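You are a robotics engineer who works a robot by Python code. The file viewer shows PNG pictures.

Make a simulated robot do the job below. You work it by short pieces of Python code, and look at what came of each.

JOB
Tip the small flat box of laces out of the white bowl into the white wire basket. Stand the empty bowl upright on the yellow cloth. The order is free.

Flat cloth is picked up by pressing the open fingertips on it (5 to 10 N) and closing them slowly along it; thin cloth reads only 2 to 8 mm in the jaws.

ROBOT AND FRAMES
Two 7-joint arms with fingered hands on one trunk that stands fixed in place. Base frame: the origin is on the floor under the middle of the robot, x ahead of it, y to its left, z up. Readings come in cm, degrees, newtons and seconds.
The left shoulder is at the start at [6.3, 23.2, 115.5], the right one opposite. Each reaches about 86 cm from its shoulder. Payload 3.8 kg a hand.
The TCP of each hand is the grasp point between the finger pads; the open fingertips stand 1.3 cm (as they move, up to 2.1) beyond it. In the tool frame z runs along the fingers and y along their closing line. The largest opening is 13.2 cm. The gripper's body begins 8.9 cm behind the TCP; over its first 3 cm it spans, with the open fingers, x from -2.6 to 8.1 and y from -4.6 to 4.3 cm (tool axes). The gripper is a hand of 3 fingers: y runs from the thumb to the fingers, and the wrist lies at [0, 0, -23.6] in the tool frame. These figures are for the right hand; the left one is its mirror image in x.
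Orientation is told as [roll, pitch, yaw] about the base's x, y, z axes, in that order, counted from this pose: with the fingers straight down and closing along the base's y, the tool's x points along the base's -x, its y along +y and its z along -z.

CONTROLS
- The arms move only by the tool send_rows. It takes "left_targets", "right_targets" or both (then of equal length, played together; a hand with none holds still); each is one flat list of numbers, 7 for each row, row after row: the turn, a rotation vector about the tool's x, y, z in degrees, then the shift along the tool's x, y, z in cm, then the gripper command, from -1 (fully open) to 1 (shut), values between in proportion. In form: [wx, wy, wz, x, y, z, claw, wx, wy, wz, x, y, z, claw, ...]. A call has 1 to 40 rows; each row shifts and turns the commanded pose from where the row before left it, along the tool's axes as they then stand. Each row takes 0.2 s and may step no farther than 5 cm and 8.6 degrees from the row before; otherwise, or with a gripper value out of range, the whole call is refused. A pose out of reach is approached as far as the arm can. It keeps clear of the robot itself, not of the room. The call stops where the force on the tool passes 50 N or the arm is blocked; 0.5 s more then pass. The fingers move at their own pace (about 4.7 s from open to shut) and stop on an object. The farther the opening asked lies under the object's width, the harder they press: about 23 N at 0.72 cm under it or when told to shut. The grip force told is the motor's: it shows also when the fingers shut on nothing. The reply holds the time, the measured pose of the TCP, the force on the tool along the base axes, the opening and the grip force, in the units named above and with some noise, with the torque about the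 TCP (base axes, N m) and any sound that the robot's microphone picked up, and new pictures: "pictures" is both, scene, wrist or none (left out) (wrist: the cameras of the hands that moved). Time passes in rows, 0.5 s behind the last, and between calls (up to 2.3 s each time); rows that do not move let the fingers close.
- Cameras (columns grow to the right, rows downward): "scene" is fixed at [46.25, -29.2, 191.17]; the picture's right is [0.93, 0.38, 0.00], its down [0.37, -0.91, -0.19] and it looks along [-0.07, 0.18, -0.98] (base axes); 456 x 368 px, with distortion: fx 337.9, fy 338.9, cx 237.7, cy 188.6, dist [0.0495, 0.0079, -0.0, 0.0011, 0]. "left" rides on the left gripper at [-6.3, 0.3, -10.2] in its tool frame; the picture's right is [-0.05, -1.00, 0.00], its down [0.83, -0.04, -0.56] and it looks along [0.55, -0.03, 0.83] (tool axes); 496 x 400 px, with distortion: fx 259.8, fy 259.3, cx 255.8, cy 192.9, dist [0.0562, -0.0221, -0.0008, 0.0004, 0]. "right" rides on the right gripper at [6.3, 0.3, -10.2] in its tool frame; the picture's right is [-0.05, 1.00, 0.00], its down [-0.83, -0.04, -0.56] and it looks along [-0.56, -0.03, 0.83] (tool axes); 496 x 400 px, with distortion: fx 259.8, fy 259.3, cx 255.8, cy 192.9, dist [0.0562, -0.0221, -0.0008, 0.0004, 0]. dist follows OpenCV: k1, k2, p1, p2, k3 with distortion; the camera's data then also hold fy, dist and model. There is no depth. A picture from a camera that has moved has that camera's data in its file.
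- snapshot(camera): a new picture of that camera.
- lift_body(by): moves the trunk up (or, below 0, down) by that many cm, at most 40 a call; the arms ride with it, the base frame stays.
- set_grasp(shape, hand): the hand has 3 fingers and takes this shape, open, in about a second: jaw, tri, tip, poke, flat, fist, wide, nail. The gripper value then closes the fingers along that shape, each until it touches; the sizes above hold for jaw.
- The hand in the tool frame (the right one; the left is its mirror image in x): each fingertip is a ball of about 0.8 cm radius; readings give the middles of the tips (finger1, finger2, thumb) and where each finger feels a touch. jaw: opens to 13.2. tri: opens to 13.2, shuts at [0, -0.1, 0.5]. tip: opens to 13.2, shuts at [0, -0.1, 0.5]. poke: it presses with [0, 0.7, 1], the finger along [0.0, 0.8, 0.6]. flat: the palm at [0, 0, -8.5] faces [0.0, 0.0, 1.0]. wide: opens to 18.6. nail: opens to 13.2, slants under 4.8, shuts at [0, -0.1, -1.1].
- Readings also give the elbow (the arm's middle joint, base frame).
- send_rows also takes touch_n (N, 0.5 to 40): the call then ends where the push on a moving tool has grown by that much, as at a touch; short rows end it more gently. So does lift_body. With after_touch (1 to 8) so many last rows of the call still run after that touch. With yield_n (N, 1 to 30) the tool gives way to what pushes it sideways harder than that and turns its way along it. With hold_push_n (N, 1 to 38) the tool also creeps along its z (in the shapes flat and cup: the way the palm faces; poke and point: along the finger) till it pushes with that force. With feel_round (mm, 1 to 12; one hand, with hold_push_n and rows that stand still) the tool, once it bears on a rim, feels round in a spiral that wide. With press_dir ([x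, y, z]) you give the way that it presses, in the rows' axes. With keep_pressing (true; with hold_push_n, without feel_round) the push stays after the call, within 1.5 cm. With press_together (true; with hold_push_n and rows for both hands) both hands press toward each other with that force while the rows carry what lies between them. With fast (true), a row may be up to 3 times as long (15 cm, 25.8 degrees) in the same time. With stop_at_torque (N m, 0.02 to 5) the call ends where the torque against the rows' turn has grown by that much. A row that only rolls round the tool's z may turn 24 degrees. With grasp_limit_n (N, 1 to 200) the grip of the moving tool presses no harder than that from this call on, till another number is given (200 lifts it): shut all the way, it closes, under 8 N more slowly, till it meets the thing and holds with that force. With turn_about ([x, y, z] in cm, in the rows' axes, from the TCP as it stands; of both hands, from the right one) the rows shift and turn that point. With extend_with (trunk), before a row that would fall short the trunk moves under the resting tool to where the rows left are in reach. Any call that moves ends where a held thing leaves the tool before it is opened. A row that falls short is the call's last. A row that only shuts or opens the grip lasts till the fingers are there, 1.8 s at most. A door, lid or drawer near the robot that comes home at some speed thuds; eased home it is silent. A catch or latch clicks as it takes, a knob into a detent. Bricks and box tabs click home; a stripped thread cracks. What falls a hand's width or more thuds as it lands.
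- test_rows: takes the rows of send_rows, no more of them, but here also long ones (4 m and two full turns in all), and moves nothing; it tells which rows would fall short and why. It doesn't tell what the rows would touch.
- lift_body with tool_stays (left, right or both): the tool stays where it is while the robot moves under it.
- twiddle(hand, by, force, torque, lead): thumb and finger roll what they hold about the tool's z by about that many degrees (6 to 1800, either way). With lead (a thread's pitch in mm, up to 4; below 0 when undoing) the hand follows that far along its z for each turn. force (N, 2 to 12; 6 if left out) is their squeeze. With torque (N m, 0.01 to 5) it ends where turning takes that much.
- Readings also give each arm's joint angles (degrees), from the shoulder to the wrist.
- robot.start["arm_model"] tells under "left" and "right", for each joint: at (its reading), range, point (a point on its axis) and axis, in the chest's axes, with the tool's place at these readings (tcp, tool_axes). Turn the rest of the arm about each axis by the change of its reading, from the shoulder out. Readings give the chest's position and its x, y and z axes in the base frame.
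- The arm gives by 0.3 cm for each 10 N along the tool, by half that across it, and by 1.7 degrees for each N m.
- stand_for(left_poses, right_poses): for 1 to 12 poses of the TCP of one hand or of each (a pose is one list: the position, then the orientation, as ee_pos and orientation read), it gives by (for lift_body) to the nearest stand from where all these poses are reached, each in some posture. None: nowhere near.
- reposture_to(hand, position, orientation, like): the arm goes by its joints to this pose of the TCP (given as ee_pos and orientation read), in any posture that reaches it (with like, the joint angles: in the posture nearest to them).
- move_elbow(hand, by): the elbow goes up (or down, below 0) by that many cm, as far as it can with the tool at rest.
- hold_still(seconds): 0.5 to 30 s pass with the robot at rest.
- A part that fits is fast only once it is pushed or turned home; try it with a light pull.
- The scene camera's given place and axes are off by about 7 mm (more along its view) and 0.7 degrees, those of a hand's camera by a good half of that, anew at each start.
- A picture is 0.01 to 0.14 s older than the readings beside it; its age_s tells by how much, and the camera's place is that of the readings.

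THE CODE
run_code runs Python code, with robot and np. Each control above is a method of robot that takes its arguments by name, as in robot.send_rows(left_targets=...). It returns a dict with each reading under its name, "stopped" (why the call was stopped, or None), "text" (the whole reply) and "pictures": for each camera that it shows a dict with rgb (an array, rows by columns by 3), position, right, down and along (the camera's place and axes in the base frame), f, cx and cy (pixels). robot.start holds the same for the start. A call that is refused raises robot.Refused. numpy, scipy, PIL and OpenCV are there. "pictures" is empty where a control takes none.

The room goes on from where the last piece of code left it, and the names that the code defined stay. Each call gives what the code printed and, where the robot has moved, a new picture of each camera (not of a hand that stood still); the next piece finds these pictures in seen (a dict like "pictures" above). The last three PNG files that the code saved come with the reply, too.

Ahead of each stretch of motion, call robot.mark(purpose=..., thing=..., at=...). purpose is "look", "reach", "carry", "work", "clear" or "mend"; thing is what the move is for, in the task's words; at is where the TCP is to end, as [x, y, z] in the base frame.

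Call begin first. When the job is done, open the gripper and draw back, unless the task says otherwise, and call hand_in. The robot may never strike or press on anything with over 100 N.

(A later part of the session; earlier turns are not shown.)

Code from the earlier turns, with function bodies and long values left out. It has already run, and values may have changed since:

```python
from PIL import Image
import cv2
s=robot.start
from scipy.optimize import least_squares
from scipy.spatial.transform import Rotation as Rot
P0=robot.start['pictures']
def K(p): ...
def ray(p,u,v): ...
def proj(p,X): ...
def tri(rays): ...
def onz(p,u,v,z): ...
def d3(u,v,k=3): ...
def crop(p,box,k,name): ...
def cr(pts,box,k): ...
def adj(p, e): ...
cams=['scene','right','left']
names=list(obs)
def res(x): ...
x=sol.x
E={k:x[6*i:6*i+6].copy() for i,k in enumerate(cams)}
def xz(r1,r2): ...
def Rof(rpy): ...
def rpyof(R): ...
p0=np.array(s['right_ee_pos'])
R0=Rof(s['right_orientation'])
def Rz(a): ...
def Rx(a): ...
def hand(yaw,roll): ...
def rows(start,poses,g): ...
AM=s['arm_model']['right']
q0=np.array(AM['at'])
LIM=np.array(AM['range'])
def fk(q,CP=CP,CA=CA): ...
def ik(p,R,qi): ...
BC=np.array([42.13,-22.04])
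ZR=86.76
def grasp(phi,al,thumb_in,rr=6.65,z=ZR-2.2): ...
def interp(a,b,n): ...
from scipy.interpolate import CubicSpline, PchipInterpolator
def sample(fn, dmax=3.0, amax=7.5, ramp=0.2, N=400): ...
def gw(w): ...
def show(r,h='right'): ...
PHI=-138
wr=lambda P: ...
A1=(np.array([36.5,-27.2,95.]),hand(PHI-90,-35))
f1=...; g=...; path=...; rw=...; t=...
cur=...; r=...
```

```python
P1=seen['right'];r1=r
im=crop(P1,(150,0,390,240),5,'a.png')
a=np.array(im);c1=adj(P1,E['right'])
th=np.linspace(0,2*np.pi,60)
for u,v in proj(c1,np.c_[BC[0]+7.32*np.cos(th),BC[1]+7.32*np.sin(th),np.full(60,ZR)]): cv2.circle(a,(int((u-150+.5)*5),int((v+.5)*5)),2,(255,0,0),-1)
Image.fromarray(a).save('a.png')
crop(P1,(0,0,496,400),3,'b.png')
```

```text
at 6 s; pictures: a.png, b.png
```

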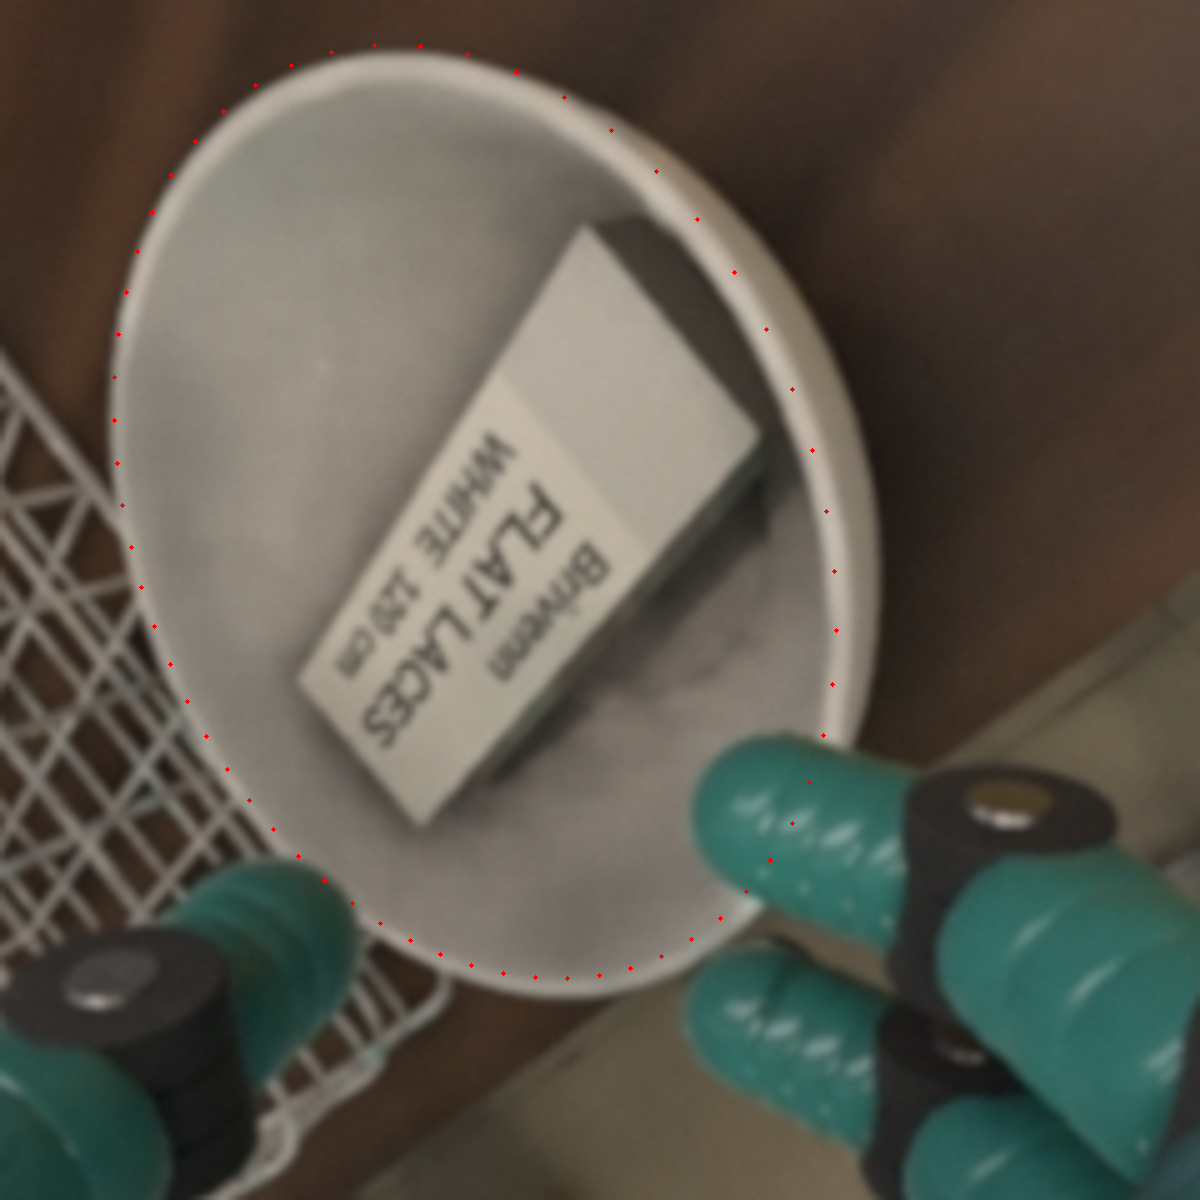

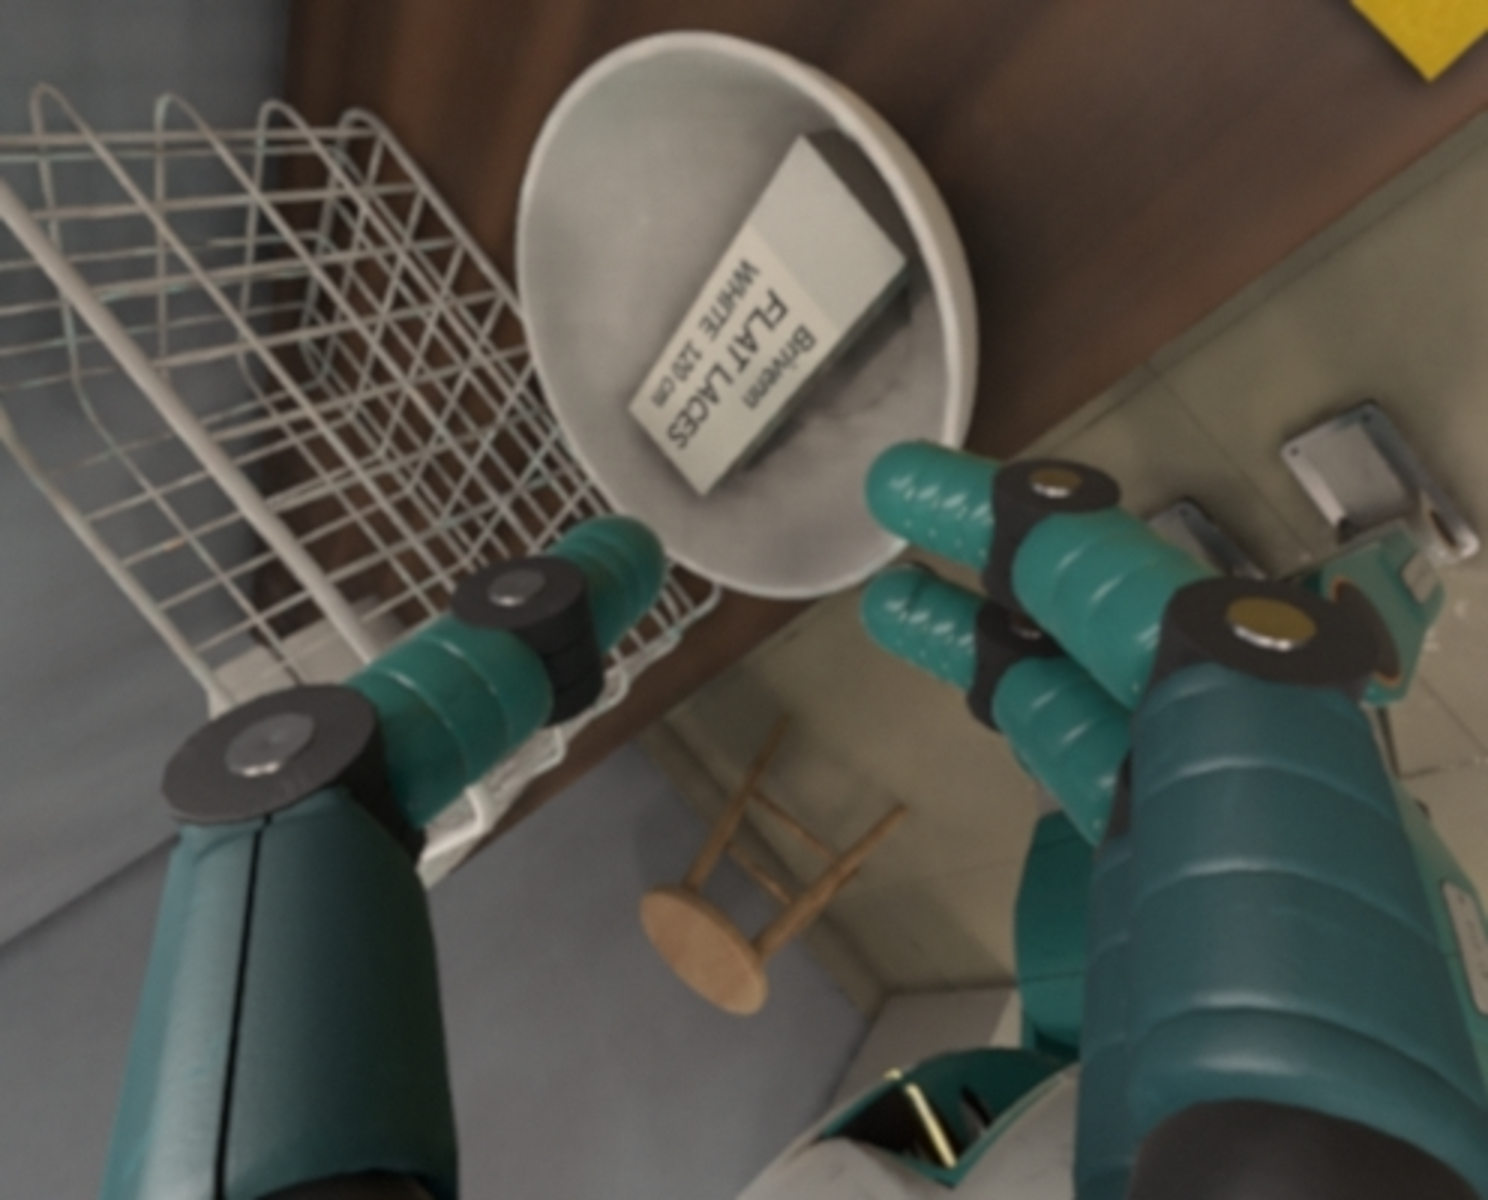

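```python
rim1=cr([(400,68),(250,100),(165,200),(125,350),(130,540),(190,700),(290,850),(420,955),(560,987),(700,950),(840,690),(838,540),(790,390),(720,262),(630,160),(520,93)],(150,0),5)
obs1=dict(zip(['box_nl','box_fl','box_fr','box_nr'],cr([(421,828),(296,681),(586,223),(762,434)],(150,0),5)));obs1['clothA']=d3(1431,82)
p1=np.array(r1['right_ee_pos']);R1=Rof(r1['right_orientation'])
tips1=[p1+R1@np.array(t) for t in r1['right_fingertips']]
tipuv=cr([(773,815),(756,1020),(280,935)],(150,0),5)
def res2(x):
    c=adj(P1,x[6:12]+x[-6:]);rr=list(res(x[:-6]))+list(x[-6:]/np.array([.15]*3+[.08]*3))
    cx,cy,cz,R=x[18:22]
    for uv in rim1:
        X=onz(c,*uv,cz);rr.append((np.hypot(X[0]-cx,X[1]-cy)-R)/.07)
    for n,uv in obs1.items():
        j=names.index(n);rr+=list((proj(c,x[25+3*j:28+3*j])[0]-uv)/.6)
    rr+=list(((proj(adj(P1,x[6:12]),tips1)-tipuv)/2.5).ravel())
    return np.array(rr)
sol=least_squares(res2,np.r_[x,np.zeros(6)]);x2=sol.x;sd=np.sqrt(np.diag(np.linalg.inv(sol.jac.T@sol.jac)))
print(sol.cost,x2[:18].reshape(3,6),x2[-6:]);print(x2[18:25],sd[18:25]);print(dict(zip(names,x2[25:-6].reshape(-1,3))));print(sol.fun[-6:]*2.5)
E={k:x2[6*i:6*i+6].copy() for i,k in enumerate(cams)};C0={k:adj(P0[k],E[k]) for k in cams}
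c1=adj(P1,E['right']+x2[-6:]);BC=x2[18:20].copy();ZR=x2[20];RR=x2[21];zt=x2[22]
for n,uv,xx in [('thumb dip',(519,592),.9),('thumb pip',(270,752),1.05),('f dip',(1057,486),2.1),('f pip',(1272,632),2.25),('thumb tip',(618,561),0),('f tip',(914,489),1.2)]:
    o,d=ray(adj(P1,E['right']),*d3(*uv)); o=R1.T@(o-p1); d=R1.T@d; print(n,o+d*(xx-o[0])/d[0])
# wall silhouette: radius of the grazing rays against height
for uv in cr([(880,590),(860,430),(800,290),(720,188)],(150,0),5):
    print([round(float(np.linalg.norm(onz(c1,*uv,ZR-h)[:2]-BC)),2) for h in np.arange(0,6,.5)])
# box bottom corner
X=x2[25+3*names.index('box_fr'):][:3]
for h in (1.5,2,2.5): print(h,(proj(c1,X-[0,0,h])[0]-[150,0]+.5)*5)
```

```text
24.048300843081567 [[ 0.52  0.07 -0.12  0.13 -0.14 -0.1 ]
 [ 0.11  0.1  -0.19  0.05 -0.25 -0.53]
 [ 0.11  0.06  0.37  0.3  -0.02 -0.43]] [-0.09 -0.01 -0.08 -0.02 -0.02 -0.  ]
[ 41.97 -22.15  87.08   7.31  80.77  34.24   0.  ] [0.09 0.11 0.2  0.04 0.33 0.19 0.01]
{'clothA': array([ 35.4 , -35.7 ,  81.05]), 'clothB': array([ 61.5 , -34.73,  80.94]), 'clothC': array([ 36.78, -61.4 ,  80.97]), 'box_nl': array([ 39.97, -16.65,  85.43]), 'box_fl': array([ 43.92, -16.67,  85.49]), 'box_fr': array([ 43.93, -27.61,  85.43]), 'box_nr': array([ 39.98, -27.63,  85.44])}
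[-0.2  -0.2   0.94 -0.39 -0.37  2.4 ]
thumb dip [ 0.9  -3.37 -1.57]
thumb pip [ 1.05 -5.11 -4.63]
f dip [ 2.1   3.89 -1.44]
f pip [ 2.25  4.76 -4.79]
thumb tip [ 0.   -2.48  0.6 ]
f tip [1.2  2.4  0.41]
[7.86, 7.65, 7.44, 7.23, 7.02, 6.82, 6.62, 6.42, 6.23, 6.04, 5.86, 5.68]
[7.97, 7.74, 7.51, 7.28, 7.05, 6.82, 6.58, 6.35, 6.12, 5.89, 5.66, 5.43]
[7.95, 7.72, 7.5, 7.28, 7.06, 6.84, 6.62, 6.41, 6.19, 5.98, 5.77, 5.56]
[7.83, 7.63, 7.44, 7.24, 7.06, 6.88, 6.71, 6.54, 6.38, 6.23, 6.08, 5.94]
1.5 [639.8  211.54]
2 [656.78 208.39]
2.5 [673.21 205.32]
at 6 s; pictures: none, as the robot has not moved
```

```python
def meas(r): return np.array(r['right_ee_pos']),Rof(r['right_orientation'])
def lin(a,b,bulge=np.zeros(3)):
    rv=Rot.from_matrix(a[1].T@b[1]).as_rotvec()
    return lambda u:((1-u)*np.array(a[0])+u*np.array(b[0])+4*u*(1-u)*np.array(bulge),a[1]@Rot.from_rotvec(rv*u).as_matrix())
G=grasp(PHI,37,True,rr=6.8,z=ZR-2.2);print(G[0])
path=sample(lin(cur,G,[-.35,-.3,0]),dmax=1.6)
rw=rows(cur,path,gw(3.2));t=robot.test_rows(right_targets=rw)['text'];print(t)
if t.startswith('every'):
    robot.mark(purpose='reach',thing='white bowl',at=[float(v) for v in G[0]])
    r=robot.send_rows(right_targets=rw);cur=path[-1];show(r)
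```

```text
[ 36.92 -26.7   84.88]
every row is in reach
right fingertips at the last pose, as now bent (base frame): [[36.5, -28.7, 83.0], [34.9, -26.9, 83.0], [38.5, -25.3, 86.0]]
t: 7.6
right_ee_pos: [36.75, -26.87, 84.64]
right_orientation: [-36.9, 0.2, 132.0]
right_contact_force: [-0.1, 0.0, 0.4]
right_wrist_torque: [0.0, -0.01, 0.03]
right_gripper_width: 3.17
right_finger_force: 0.0
right_shape: jaw
right_fingertips: [[1.17, 2.4, 0.5], [-1.26, 2.42, 0.56], [-0.01, -2.47, 0.39]]
right_joint angles: [-49.2, 111.3, 36.4, 137.5, -130.1, 20.0, 36.5]
right_elbow: [10.46, -54.45, 121.9]
right joints allow a turn about the tool's z of: [130.0, -240.0]
trunk travel left (down, up): [-42.7, 5.4]
chest position: [2.23, 0.05, 113.14]
chest axes: [[0.9425, 0.0, -0.3343], [0.0, 1.0, 0.0001], [0.3343, 0.0, 0.9425]]
at 8 s; pictures: scene, right
```

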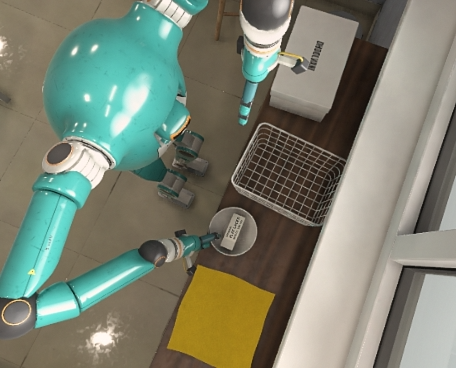

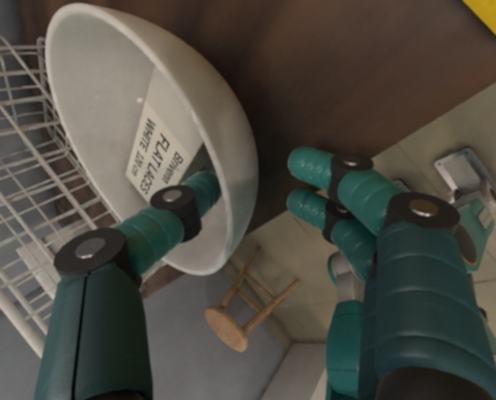

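```python
P2=seen['right'];r2=r;c2=adj(P2,E['right'])
a=np.array(crop(P2,(30,0,330,300),4,'a.png'))
for u,v in proj(c2,np.c_[BC[0]+RR*np.cos(th),BC[1]+RR*np.sin(th),np.full(60,ZR)]): cv2.circle(a,(int((u-30+.5)*4),int((v+.5)*4)),2,(255,0,0),-1)
Image.fromarray(a).save('a.png')
for uv in [(258,165),(250,125),(232,90),(205,58),(250,215)]:
    print([round(float(np.linalg.norm(onz(c2,*uv,ZR-h)[:2]-BC)),2) for h in np.arange(0,6,.5)])
print(P2['position'],meas(r)[0]+meas(r)[1]@[6.3,.3,-10.2])
```

```text
[9.45, 8.99, 8.54, 8.08, 7.64, 7.21, 6.78, 6.36, 5.97, 5.58, 5.22, 4.89]
[9.68, 9.22, 8.76, 8.3, 7.84, 7.38, 6.92, 6.46, 6.0, 5.54, 5.09, 4.63]
[9.59, 9.12, 8.66, 8.2, 7.74, 7.29, 6.83, 6.39, 5.94, 5.5, 5.07, 4.65]
[9.25, 8.79, 8.33, 7.89, 7.46, 7.04, 6.64, 6.27, 5.92, 5.6, 5.31, 5.07]
[8.57, 8.14, 7.73, 7.36, 7.04, 6.78, 6.57, 6.42, 6.34, 6.34, 6.4, 6.53]
[ 36.05 -35.64  92.83] [ 36.22 -35.79  92.64]
at 8 s; pictures: a.png
```

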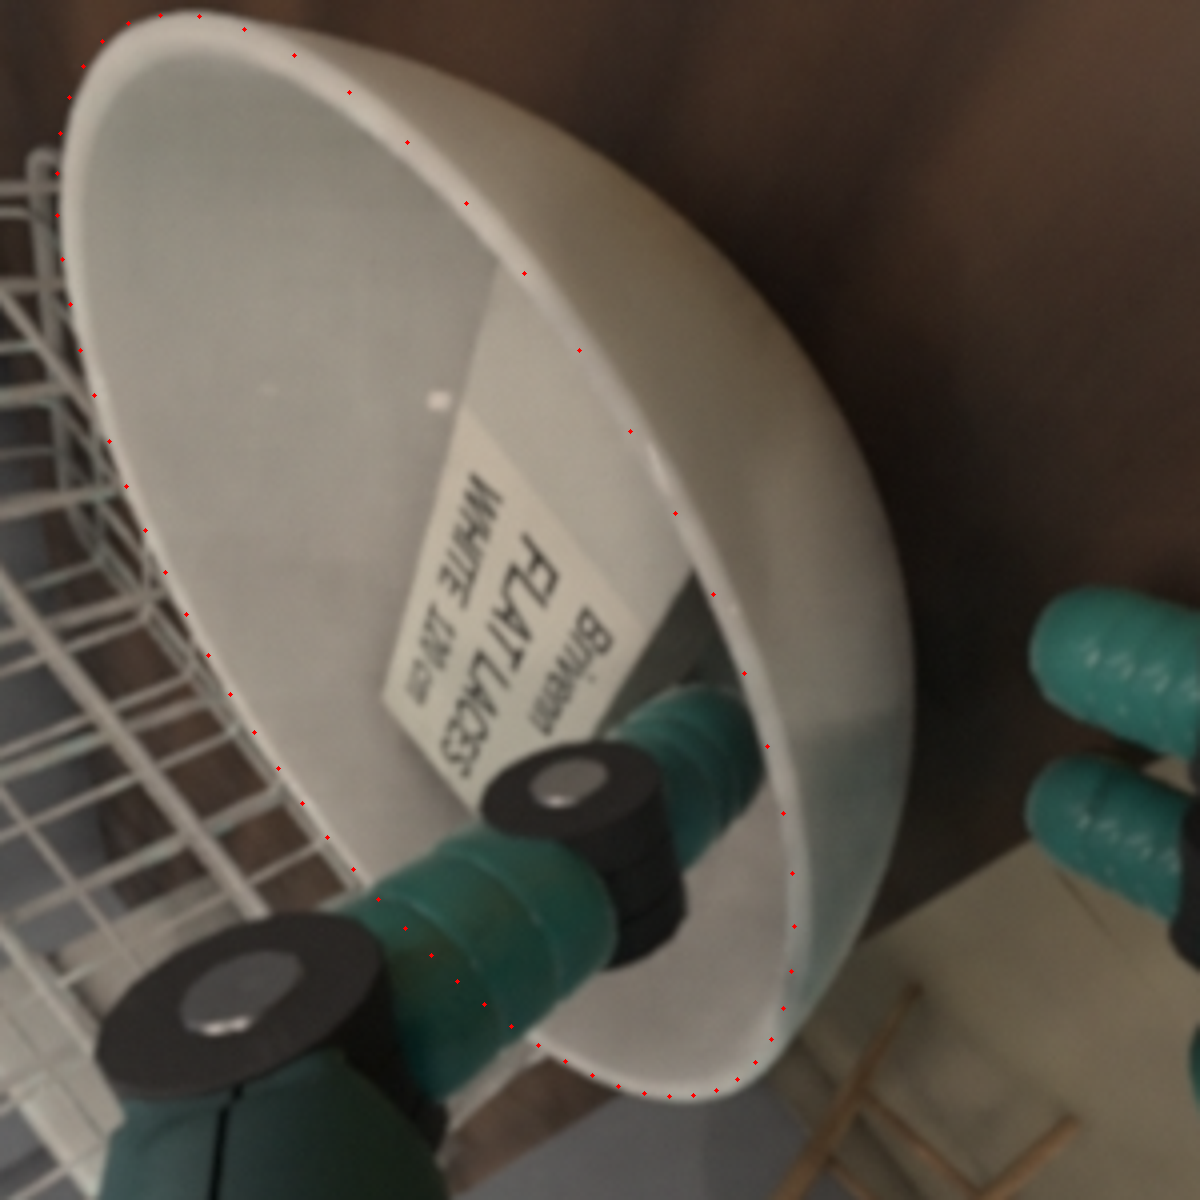

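```python
G2=(cur[0]+np.array([.26,.23,.05]),cur[1])
path=interp(cur,G2,3)+[G2]*6
g=[.6,.68,.76,.83,.89,.95,1,1,1]
r=robot.send_rows(right_targets=rows(cur,path,g));cur=G2;show(r);rG=r
```

```text
t: 10.0
right_ee_pos: [37.2, -26.63, 84.7]
right_orientation: [-36.8, 0.2, 132.0]
right_contact_force: [-1.3, -0.4, -0.6]
right_mean force: [0.09, 0.32, 0.04]
right_wrist_torque: [-0.02, 0.05, 0.03]
right_gripper_width: 0.86
right_finger_force: 23.3
right_shape: jaw
right_fingertips: [[1.19, 0.94, 0.27], [-1.17, 0.88, 0.39], [0.02, -0.6, 0.12]]
right_touch: [[1.08, 0.59, 0.17], [-1.09, 0.46, 0.28], [-0.07, -0.06, -0.11]]
right_joint angles: [-49.2, 112.6, 36.5, 136.9, -130.7, 19.7, 38.0]
right_elbow: [11.46, -54.17, 121.8]
right joints allow a turn about the tool's z of: [130.0, -250.0]
trunk travel left (down, up): [-42.7, 5.4]
chest position: [2.25, 0.06, 113.14]
chest axes: [[0.9424, 0.0, -0.3345], [0.0, 1.0, 0.0], [0.3345, 0.0, 0.9424]]
at 10 s; pictures: scene, right
```

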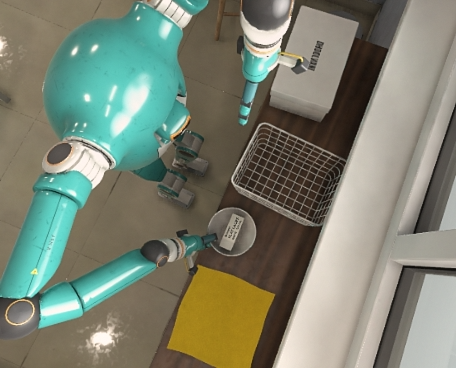

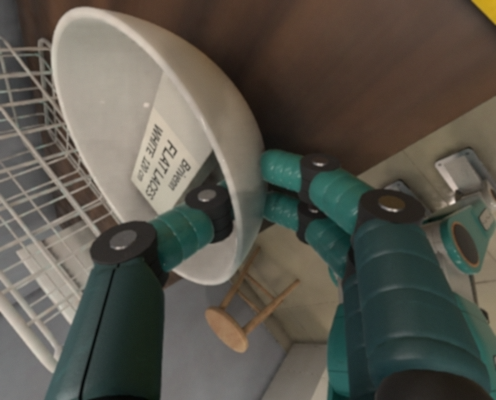

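```python
PG=seen['right']
cur=meas(rG)
L=(np.array([43.8,-26.4,103.]),hand(135,-37))
path=sample(lin(cur,L,[-.5,-.2,0]),dmax=1.7,ramp=.3)
rw=rows(cur,path,1);t=robot.test_rows(right_targets=rw)['text'];print(len(path),t)
if t.startswith('every'):
    robot.mark(purpose='carry',thing='white bowl with the box of laces',at=[49,-8,104])
    r=robot.send_rows(right_targets=rw);cur=path[-1];show(r);rL=r
```

```text
17 every row is in reach
right fingertips at the last pose, as now bent (base frame): [[44.2, -27.6, 102.4], [42.5, -25.9, 102.3], [44.2, -25.9, 103.5]]
t: 13.9
right_ee_pos: [43.86, -26.4, 103.18]
right_orientation: [-37.5, -0.3, 135.0]
right_contact_force: [-0.1, 0.7, -3.6]
right_wrist_torque: [-0.15, 0.15, -0.02]
right_gripper_width: 0.84
right_finger_force: 23.1
right_shape: jaw
right_fingertips: [[1.15, 0.99, 0.26], [-1.17, 0.88, 0.39], [0.0, -0.85, 0.14]]
right_touch: [[1.01, 0.52, 0.67], [-1.08, 0.5, 0.52], [0.09, -0.24, -0.09]]
right_joint angles: [-27.5, 108.0, 56.1, 124.7, -69.0, 49.6, -4.0]
right_elbow: [9.52, -54.58, 122.26]
right joints allow a turn about the tool's z of: [170.0, -160.0]
trunk travel left (down, up): [-42.7, 5.4]
chest position: [2.27, 0.05, 113.13]
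chest axes: [[0.9423, 0.0, -0.3347], [0.0, 1.0, 0.0001], [0.3347, -0.0001, 0.9423]]
at 14 s; pictures: scene, right
```

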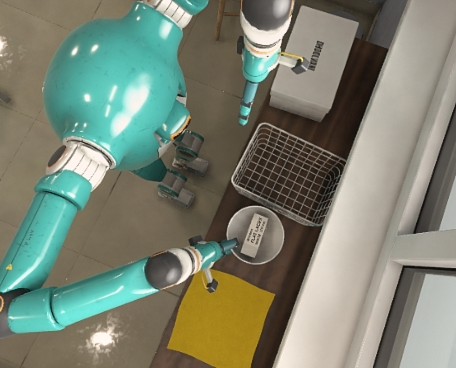

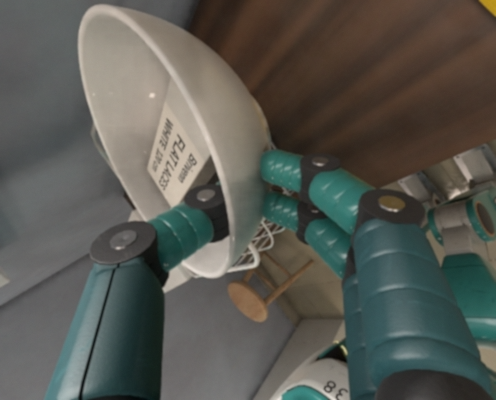

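```python
PL=seen['right']
sn=robot.snapshot(camera='right');PL2=sn['pictures']['right'];print(sn.get('t'))
crop(PL,(30,0,330,300),4,'a.png');crop(PL2,(30,0,330,300),4,'b.png')
```

```text
None
at 14 s; pictures: a.png, b.png
```

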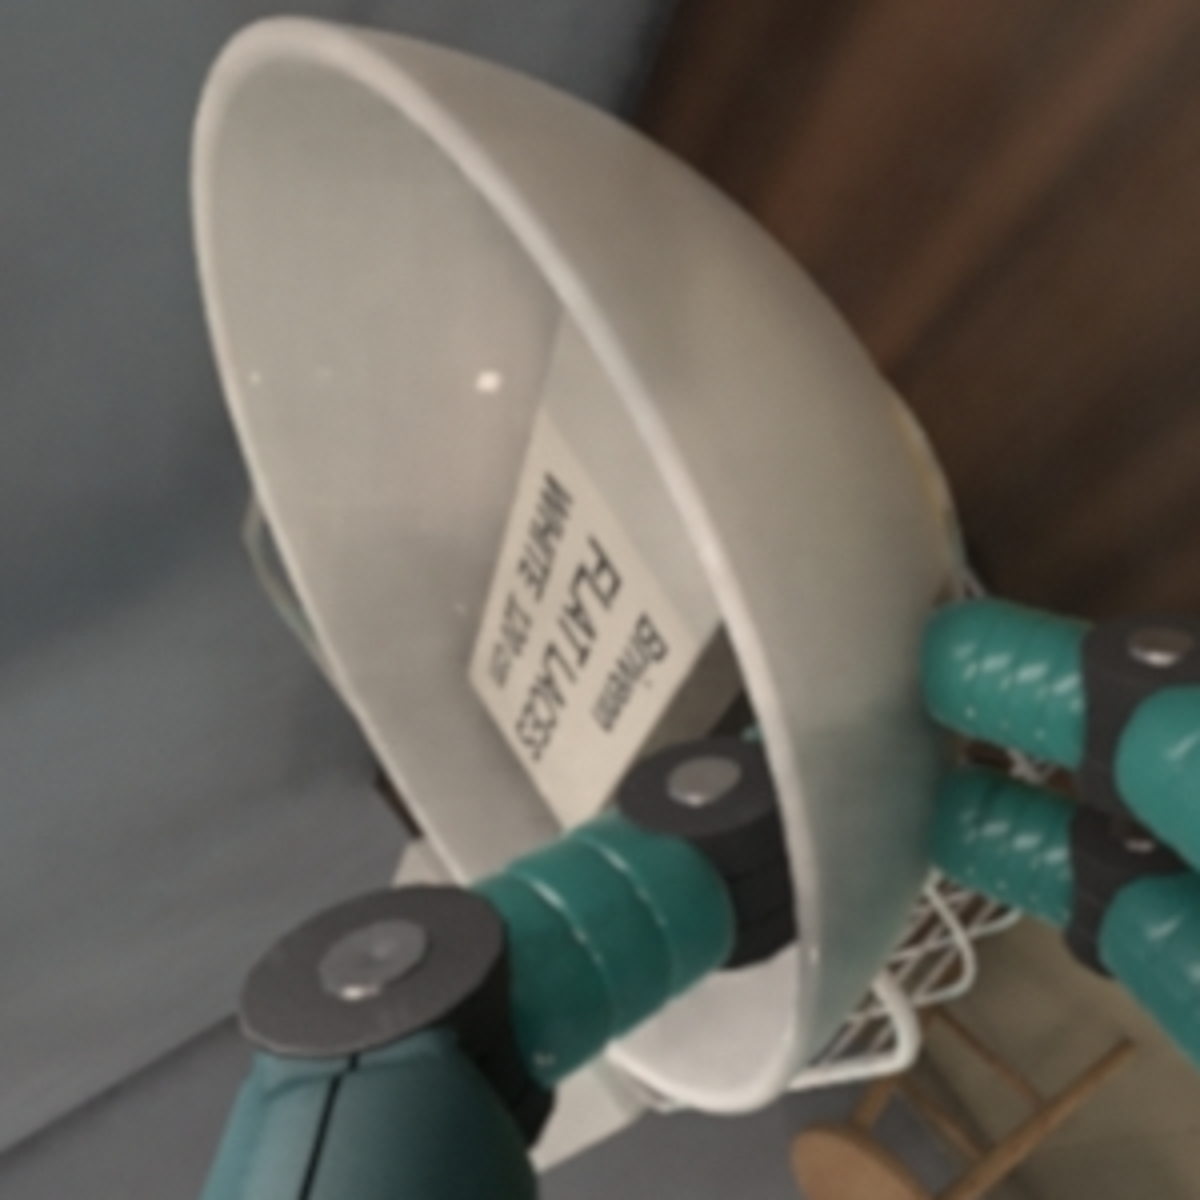

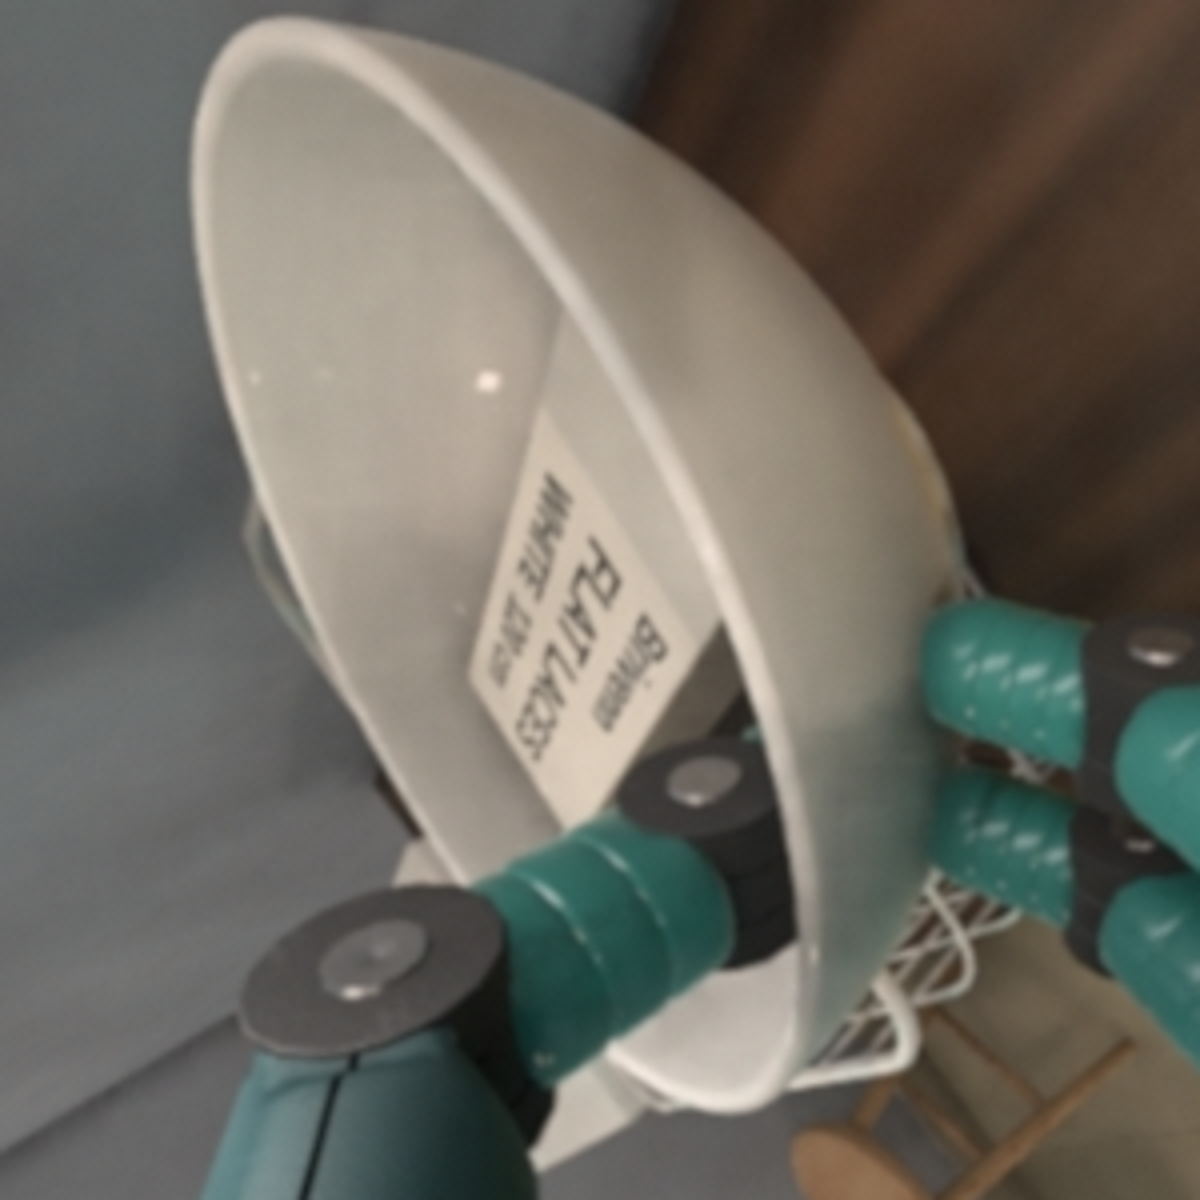

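```python
# camera in tool frame
def nrm(v): v=np.array(v,float);return v/np.linalg.norm(v)
Bs=np.mean([meas(rr)[1].T@np.stack([P['right'],P['down'],P['along']],1) for rr,P in [(s,P0['right']),(r1,P1),(r2,P2),(rG,PG),(rL,PL)]],0)
Bs=Rot.from_matrix(Bs).as_matrix()
CT=dict(P1);CT.update(position=np.array([6.3,.3,-10.2]),right=Bs[:,0],down=Bs[:,1],along=Bs[:,2]);CT=adj(CT,E['right'])
def circ(c,n,R,N=360):
    a=nrm(np.cross(n,[1,0,0]));b=np.cross(n,a);t=np.linspace(0,2*np.pi,N,endpoint=False)
    return c+R*(np.outer(np.cos(t),a)+np.outer(np.sin(t),b))
def fitrim(uv,c0,n0):
    uv=np.array(uv)
    def f(x):
        n=Rot.from_rotvec([x[3],0,x[4]]).apply(n0);q=proj(CT,circ(x[:3],n,RR))
        i=np.linalg.norm(q[None]-uv[:,None],axis=2).argmin(1);T=q[(i+1)%360]-q[i-1];T/=np.linalg.norm(T,axis=1)[:,None];D=uv-q[i]
        return T[:,0]*D[:,1]-T[:,1]*D[:,0]
    so=least_squares(f,np.r_[c0,0,0]);return so.x[:3],Rot.from_rotvec([so.x[3],0,so.x[4]]).apply(n0),np.abs(so.fun).max()
p2,R2=meas(r2);cb0=R2.T@(np.r_[BC,ZR]-p2);nb0=R2.T@[0,0,1]
u2=cr([(195,30),(110,62),(75,160),(80,300),(130,480),(205,640),(290,790),(345,870),(550,1045),(680,1095),(760,1060),(797,940),(790,810),(742,650),(660,460),(530,275),(400,130),(290,58)],(30,0),4)
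print('before',cb0,nb0,fitrim(u2,cb0,nb0))
uL=cr([(295,34),(232,65),(203,160),(212,310),(260,490),(335,660),(410,800),(455,870),(630,1060),(725,1102),(785,1070),(810,960),(790,800),(735,610),(645,420),(545,255),(440,115),(360,52)],(30,0),4)
cb,nb,e=fitrim(uL,cb0,nb0);print(cb,nb,e)
pL,RL=meas(rL);print('world',pL+RL@cb,RL@nb,np.degrees(np.arccos((RL@nb)[2])))
# basket rim fit
brim={'scene':[d3(*p) for p in [(738,455),(712,505),(765,397),(850,396),(930,432),(1010,470),(750,585),(830,626),(905,665),(945,678)]],
'right':[d3(*p) for p in [(1120,383),(1250,383),(1400,384),(1010,490),(990,590),(970,700),(1020,777),(1150,780),(1425,470)]],
'left':[d3(*p) for p in [(615,30),(615,130),(700,206),(830,223),(950,238),(1062,150),(1095,30)]]}
def rrect(X,b):
    q=(np.atleast_2d(X)[:,:2]-b[:2])@Rz(b[3])[:2,:2];d=np.abs(q)-(b[4:6]-2.5)
    return np.linalg.norm(np.maximum(d,0),axis=1)+np.minimum(d.max(1),0)-2.5
so=least_squares(lambda b:np.concatenate([rrect(onz(C0[k],*uv,b[2]),b) for k in cams for uv in brim[k]]+[rrect(onz(c1,*d3(*uv),b[2]),b) for uv in [(10,210),(170,410),(345,650)]]),[51,-.5,95,-3.5,14,11])
BK=so.x;print('basket',BK,np.abs(so.fun).max())
```

```text
before [-0.01 -7.1   2.27] [ 0.  -0.6 -0.8] (array([ 0.09, -6.99,  2.58]), array([ 0.01, -0.6 , -0.8 ]), np.float64(1.6604091507081866))
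[ 0.03 -6.18  2.93] [ 0.01 -0.7  -0.71] 1.1981793621420573
world [ 48.62 -21.7  104.61] [0.1  0.08 0.99] 7.213448234807902
basket [51.17 -0.9  95.44 -5.58 14.41 10.7 ] 0.9780431495233213
at 14 s; pictures: none, as the robot has not moved
```

```python
HB=6.4
prof=[(0,7.55),(1,7.35),(2,7.0),(3,6.55),(4,5.9),(5,5.05),(5.8,4.1),(HB,3.7)]
def bowlpts(c,n): return np.concatenate([circ(c-n*h,n,R,36) for h,R in prof])
def boxpts(lo,hi,n=5): return np.stack(np.meshgrid(*[np.linspace(a,b,n) for a,b in zip(lo,hi)]),-1).reshape(-1,3)
HP=np.concatenate([boxpts([-2.3,-3.5,-2],[2.3,3.8,1]),boxpts([-2.5,-5.8,-9],[2.5,5.6,-3]),boxpts([-2.8,-4.6,-14],[8.5,4.6,-8.5]),boxpts([-5.5,-5.5,-29],[5.5,5.5,-14],7)])
def clear(P,pts):
    X=P[0]+pts@P[1].T;d=rrect(X,BK);dz=X[:,2]-BK[2]
    d=d+np.clip(-dz,0,15)*.08
    return np.hypot(d,np.maximum(dz,0)).min()-.4
def hp(A,al,ro): return hand(A+90,-al)@Rz(-ro)
c_now=cur[0]+cur[1]@cb
keys=np.array([[45,37,0,*c_now],[46,39,14,50.3,-11,105],[48,46,45,52,-4,103.5],[52,62,95,53,-2,100],[55,80,140,53.3,-1,97.8]])
sp=PchipInterpolator([0,.6,1.3,2.15,3],keys)
def fp(u):
    k=sp(u);R=hp(*k[:3]);return k[3:]-R@cb,R
q=np.array(rL['right_joint angles'])
for u in np.linspace(0,3,16):
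    P=fp(u);n=P[1]@nb;C=circ(P[0]+P[1]@cb,n,7.4);q,e=ik(*P,q)
    print(round(u,1),P[0],'tilt %.0f az %.0f'%(np.degrees(np.arccos(n[2])),np.degrees(np.arctan2(n[1],n[0]))),'lip',C[C[:,2].argmin()].round(1),'clr',[round(float(clear(P,bowlpts(Rx(a)@cb,Rx(a)@nb))),1) for a in (-5,0,25)],round(clear(P,HP),1),q.round())
path=sample(lambda u:fp(3*u),dmax=2.2,amax=6.5,ramp=.15);print(len(path))
print(robot.test_rows(right_targets=rows(cur,path[:40],1))['text'])
```

```text
0.0 [ 43.8 -26.4 103. ] tilt 8 az 40 lip [ 54.2 -17.  103.4] clr [5.6, 6.1, 8.4] 14.0 [-21. 108.  50. 125. -69.  50.  -3.]
0.2 [ 44.71 -22.58 103.35] tilt 8 az 59 lip [ 53.  -11.3 103.8] clr [3.1, 3.7, 6.3] 11.4 [-19. 116.  47. 126. -70.  44.  -1.]
0.4 [ 45.73 -19.3  103.49] tilt 8 az 85 lip [ 50.4  -6.7 103.9] clr [1.5, 2.3, 5.2] 9.2 [-19. 123.  47. 125. -70.  38.  -1.]
0.6 [ 46.83 -16.7  103.5 ] tilt 10 az 108 lip [ 48.   -4.1 103.7] clr [2.0, 2.5, 4.6] 7.5 [-22. 129.  49. 124. -71.  34.  -3.]
0.8 [ 48.1  -14.54 103.31] tilt 14 az 127 lip [ 46.5  -2.7 103. ] clr [2.1, 2.5, 4.4] 6.0 [-26. 133.  52. 122. -73.  31.  -7.]
1.0 [ 49.56 -12.62 102.92] tilt 20 az 141 lip [ 45.9  -1.9 101.8] clr [2.3, 2.7, 4.7] 4.5 [-31. 136.  55. 120. -76.  27. -14.]
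1.2 [ 51.07 -11.19 102.52] tilt 27 az 152 lip [ 46.   -1.4 100.4] clr [2.9, 3.3, 4.9] 3.4 [-34. 139.  57. 117. -78.  24. -22.]
1.4 [ 52.47 -10.4  102.24] tilt 35 az 160 lip [46.5 -1.6 98.9] clr [3.4, 3.7, 4.6] 2.9 [-38. 140.  58. 115. -80.  20. -33.]
1.6 [ 53.87  -9.72 101.93] tilt 44 az 168 lip [47.3 -1.9 97.2] clr [3.4, 3.6, 4.0] 2.5 [-41. 141.  58. 113. -81.  15. -46.]
1.8 [ 55.1   -9.   101.72] tilt 55 az 175 lip [48.4 -2.2 95.4] clr [3.3, 3.3, 3.1] 2.7 [-43. 142.  58. 111. -82.   9. -59.]
2.0 [ 56.    -8.23 101.69] tilt 65 az -179 lip [49.8 -2.3 93.8] clr [3.0, 2.9, 2.3] 3.5 [-45. 144.  57. 110. -89.   3. -66.]
2.2 [ 56.49  -7.45 101.89] tilt 76 az -174 lip [51.2 -2.1 92.7] clr [3.0, 2.9, 2.1] 4.7 [-43. 146.  51. 109. -76.  -6. -89.]
2.4 [ 56.64  -6.71 102.18] tilt 85 az -169 lip [52.5 -1.7 91.9] clr [3.3, 3.1, 2.3] 5.1 [ -45.  146.   52.  109.  -73.  -11. -105.]
2.6 [ 56.5   -6.02 102.48] tilt 95 az -165 lip [53.9 -1.2 91.3] clr [3.4, 3.5, 2.5] 4.2 [ -47.  147.   53.  110.  -72.  -17. -119.]
2.8 [ 56.07  -5.44 102.75] tilt 104 az -160 lip [55.  -0.6 91. ] clr [3.0, 3.4, 2.9] 3.4 [ -49.  147.   53.  111.  -71.  -22. -132.]
3.0 [ 55.39  -4.99 102.95] tilt 114 az -155 lip [56.   0.2 91. ] clr [2.8, 3.2, 3.3] 2.5 [ -52.  147.   54.  112.  -71.  -28. -144.]
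31
every row is in reach
right fingertips at the last pose, as now bent (base frame): [[55.4, -4.4, 104.7], [56.8, -5.5, 103.1], [55.0, -4.6, 102.6]]
at 14 s; pictures: scene
```

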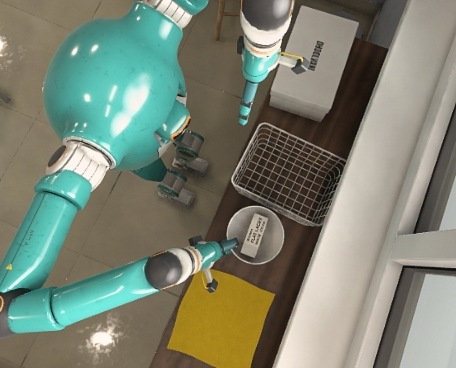

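```python
keys[1,5]=105.5;keys[2,5]=103.8
sp=PchipInterpolator([0,.6,1.3,2.15,3],keys)
UE=2.8
path=sample(lambda u:fp(UE*u),dmax=2.0,amax=5.0,ramp=.15);print(len(path))
rw=rows(cur,path,1);t=robot.test_rows(right_targets=rw)['text'];print(t)
if t.startswith('every'):
    robot.mark(purpose='work',thing='tip the box of laces out of the white bowl into the white wire basket',at=[float(v) for v in path[-1][0]])
    r=robot.send_rows(right_targets=rw);cur=path[-1];show(r);rP=r;print(cur[0],rpyof(cur[1]))
```

```text
36
every row is in reach
right fingertips at the last pose, as now bent (base frame): [[56.4, -4.9, 104.5], [57.4, -6.1, 102.6], [55.6, -5.0, 102.5]]
t: 22.8
right_ee_pos: [56.16, -5.4, 102.81]
right_orientation: [68.2, 48.3, -52.4]
right_contact_force: [0.9, -0.4, -3.4]
right_wrist_torque: [-0.19, -0.02, 0.0]
right_gripper_width: 0.83
right_finger_force: 23.2
right_shape: jaw
right_fingertips: [[1.14, 0.85, 0.39], [-1.17, 0.99, 0.27], [-0.02, -0.68, 0.2]]
right_touch: [[1.08, 0.67, -0.23], [-1.13, 0.67, 0.17], [0.08, -0.21, 0.02]]
right_joint angles: [62.8, 65.9, -39.7, 118.8, -118.1, 24.4, -113.4]
right_elbow: [25.66, -48.5, 104.97]
right joints allow a turn about the tool's z of: [350.0, -110.0]
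trunk travel left (down, up): [-42.7, 5.4]
chest position: [2.28, 0.06, 113.1]
chest axes: [[0.9421, 0.0, -0.3355], [0.0, 1.0, 0.0], [0.3355, 0.0, 0.9421]]
heard: thud
[ 56.07  -5.44 102.72] [ 68.14  48.03 -52.23]
at 23 s; pictures: scene, right
```

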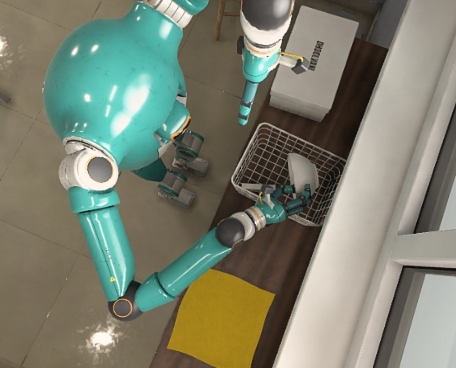

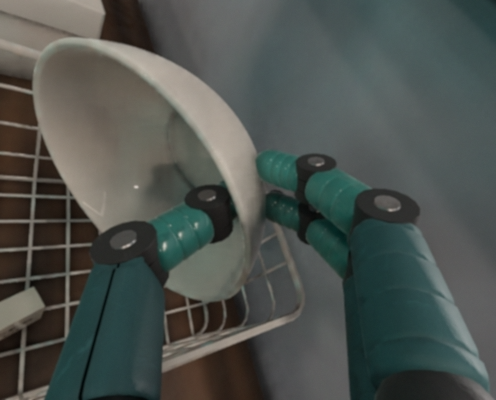

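```python
PP=seen['right'];SP=seen['scene']
PP2=robot.snapshot(camera='right')['pictures']['right']
crop(PP2,(10,20,310,320),4,'a.png');crop(SP,(215,110,355,250),7,'b.png')
print(np.abs(cv2.GaussianBlur(PP['rgb'],(5,5),0).astype(int)-cv2.GaussianBlur(PP2['rgb'],(5,5),0)).mean())
crop(robot.snapshot(camera='left')['pictures']['left'],(170,0,420,130),5,'c.png')
```

```text
2.7813793682795698
at 23 s; pictures: a.png, b.png, c.png
```

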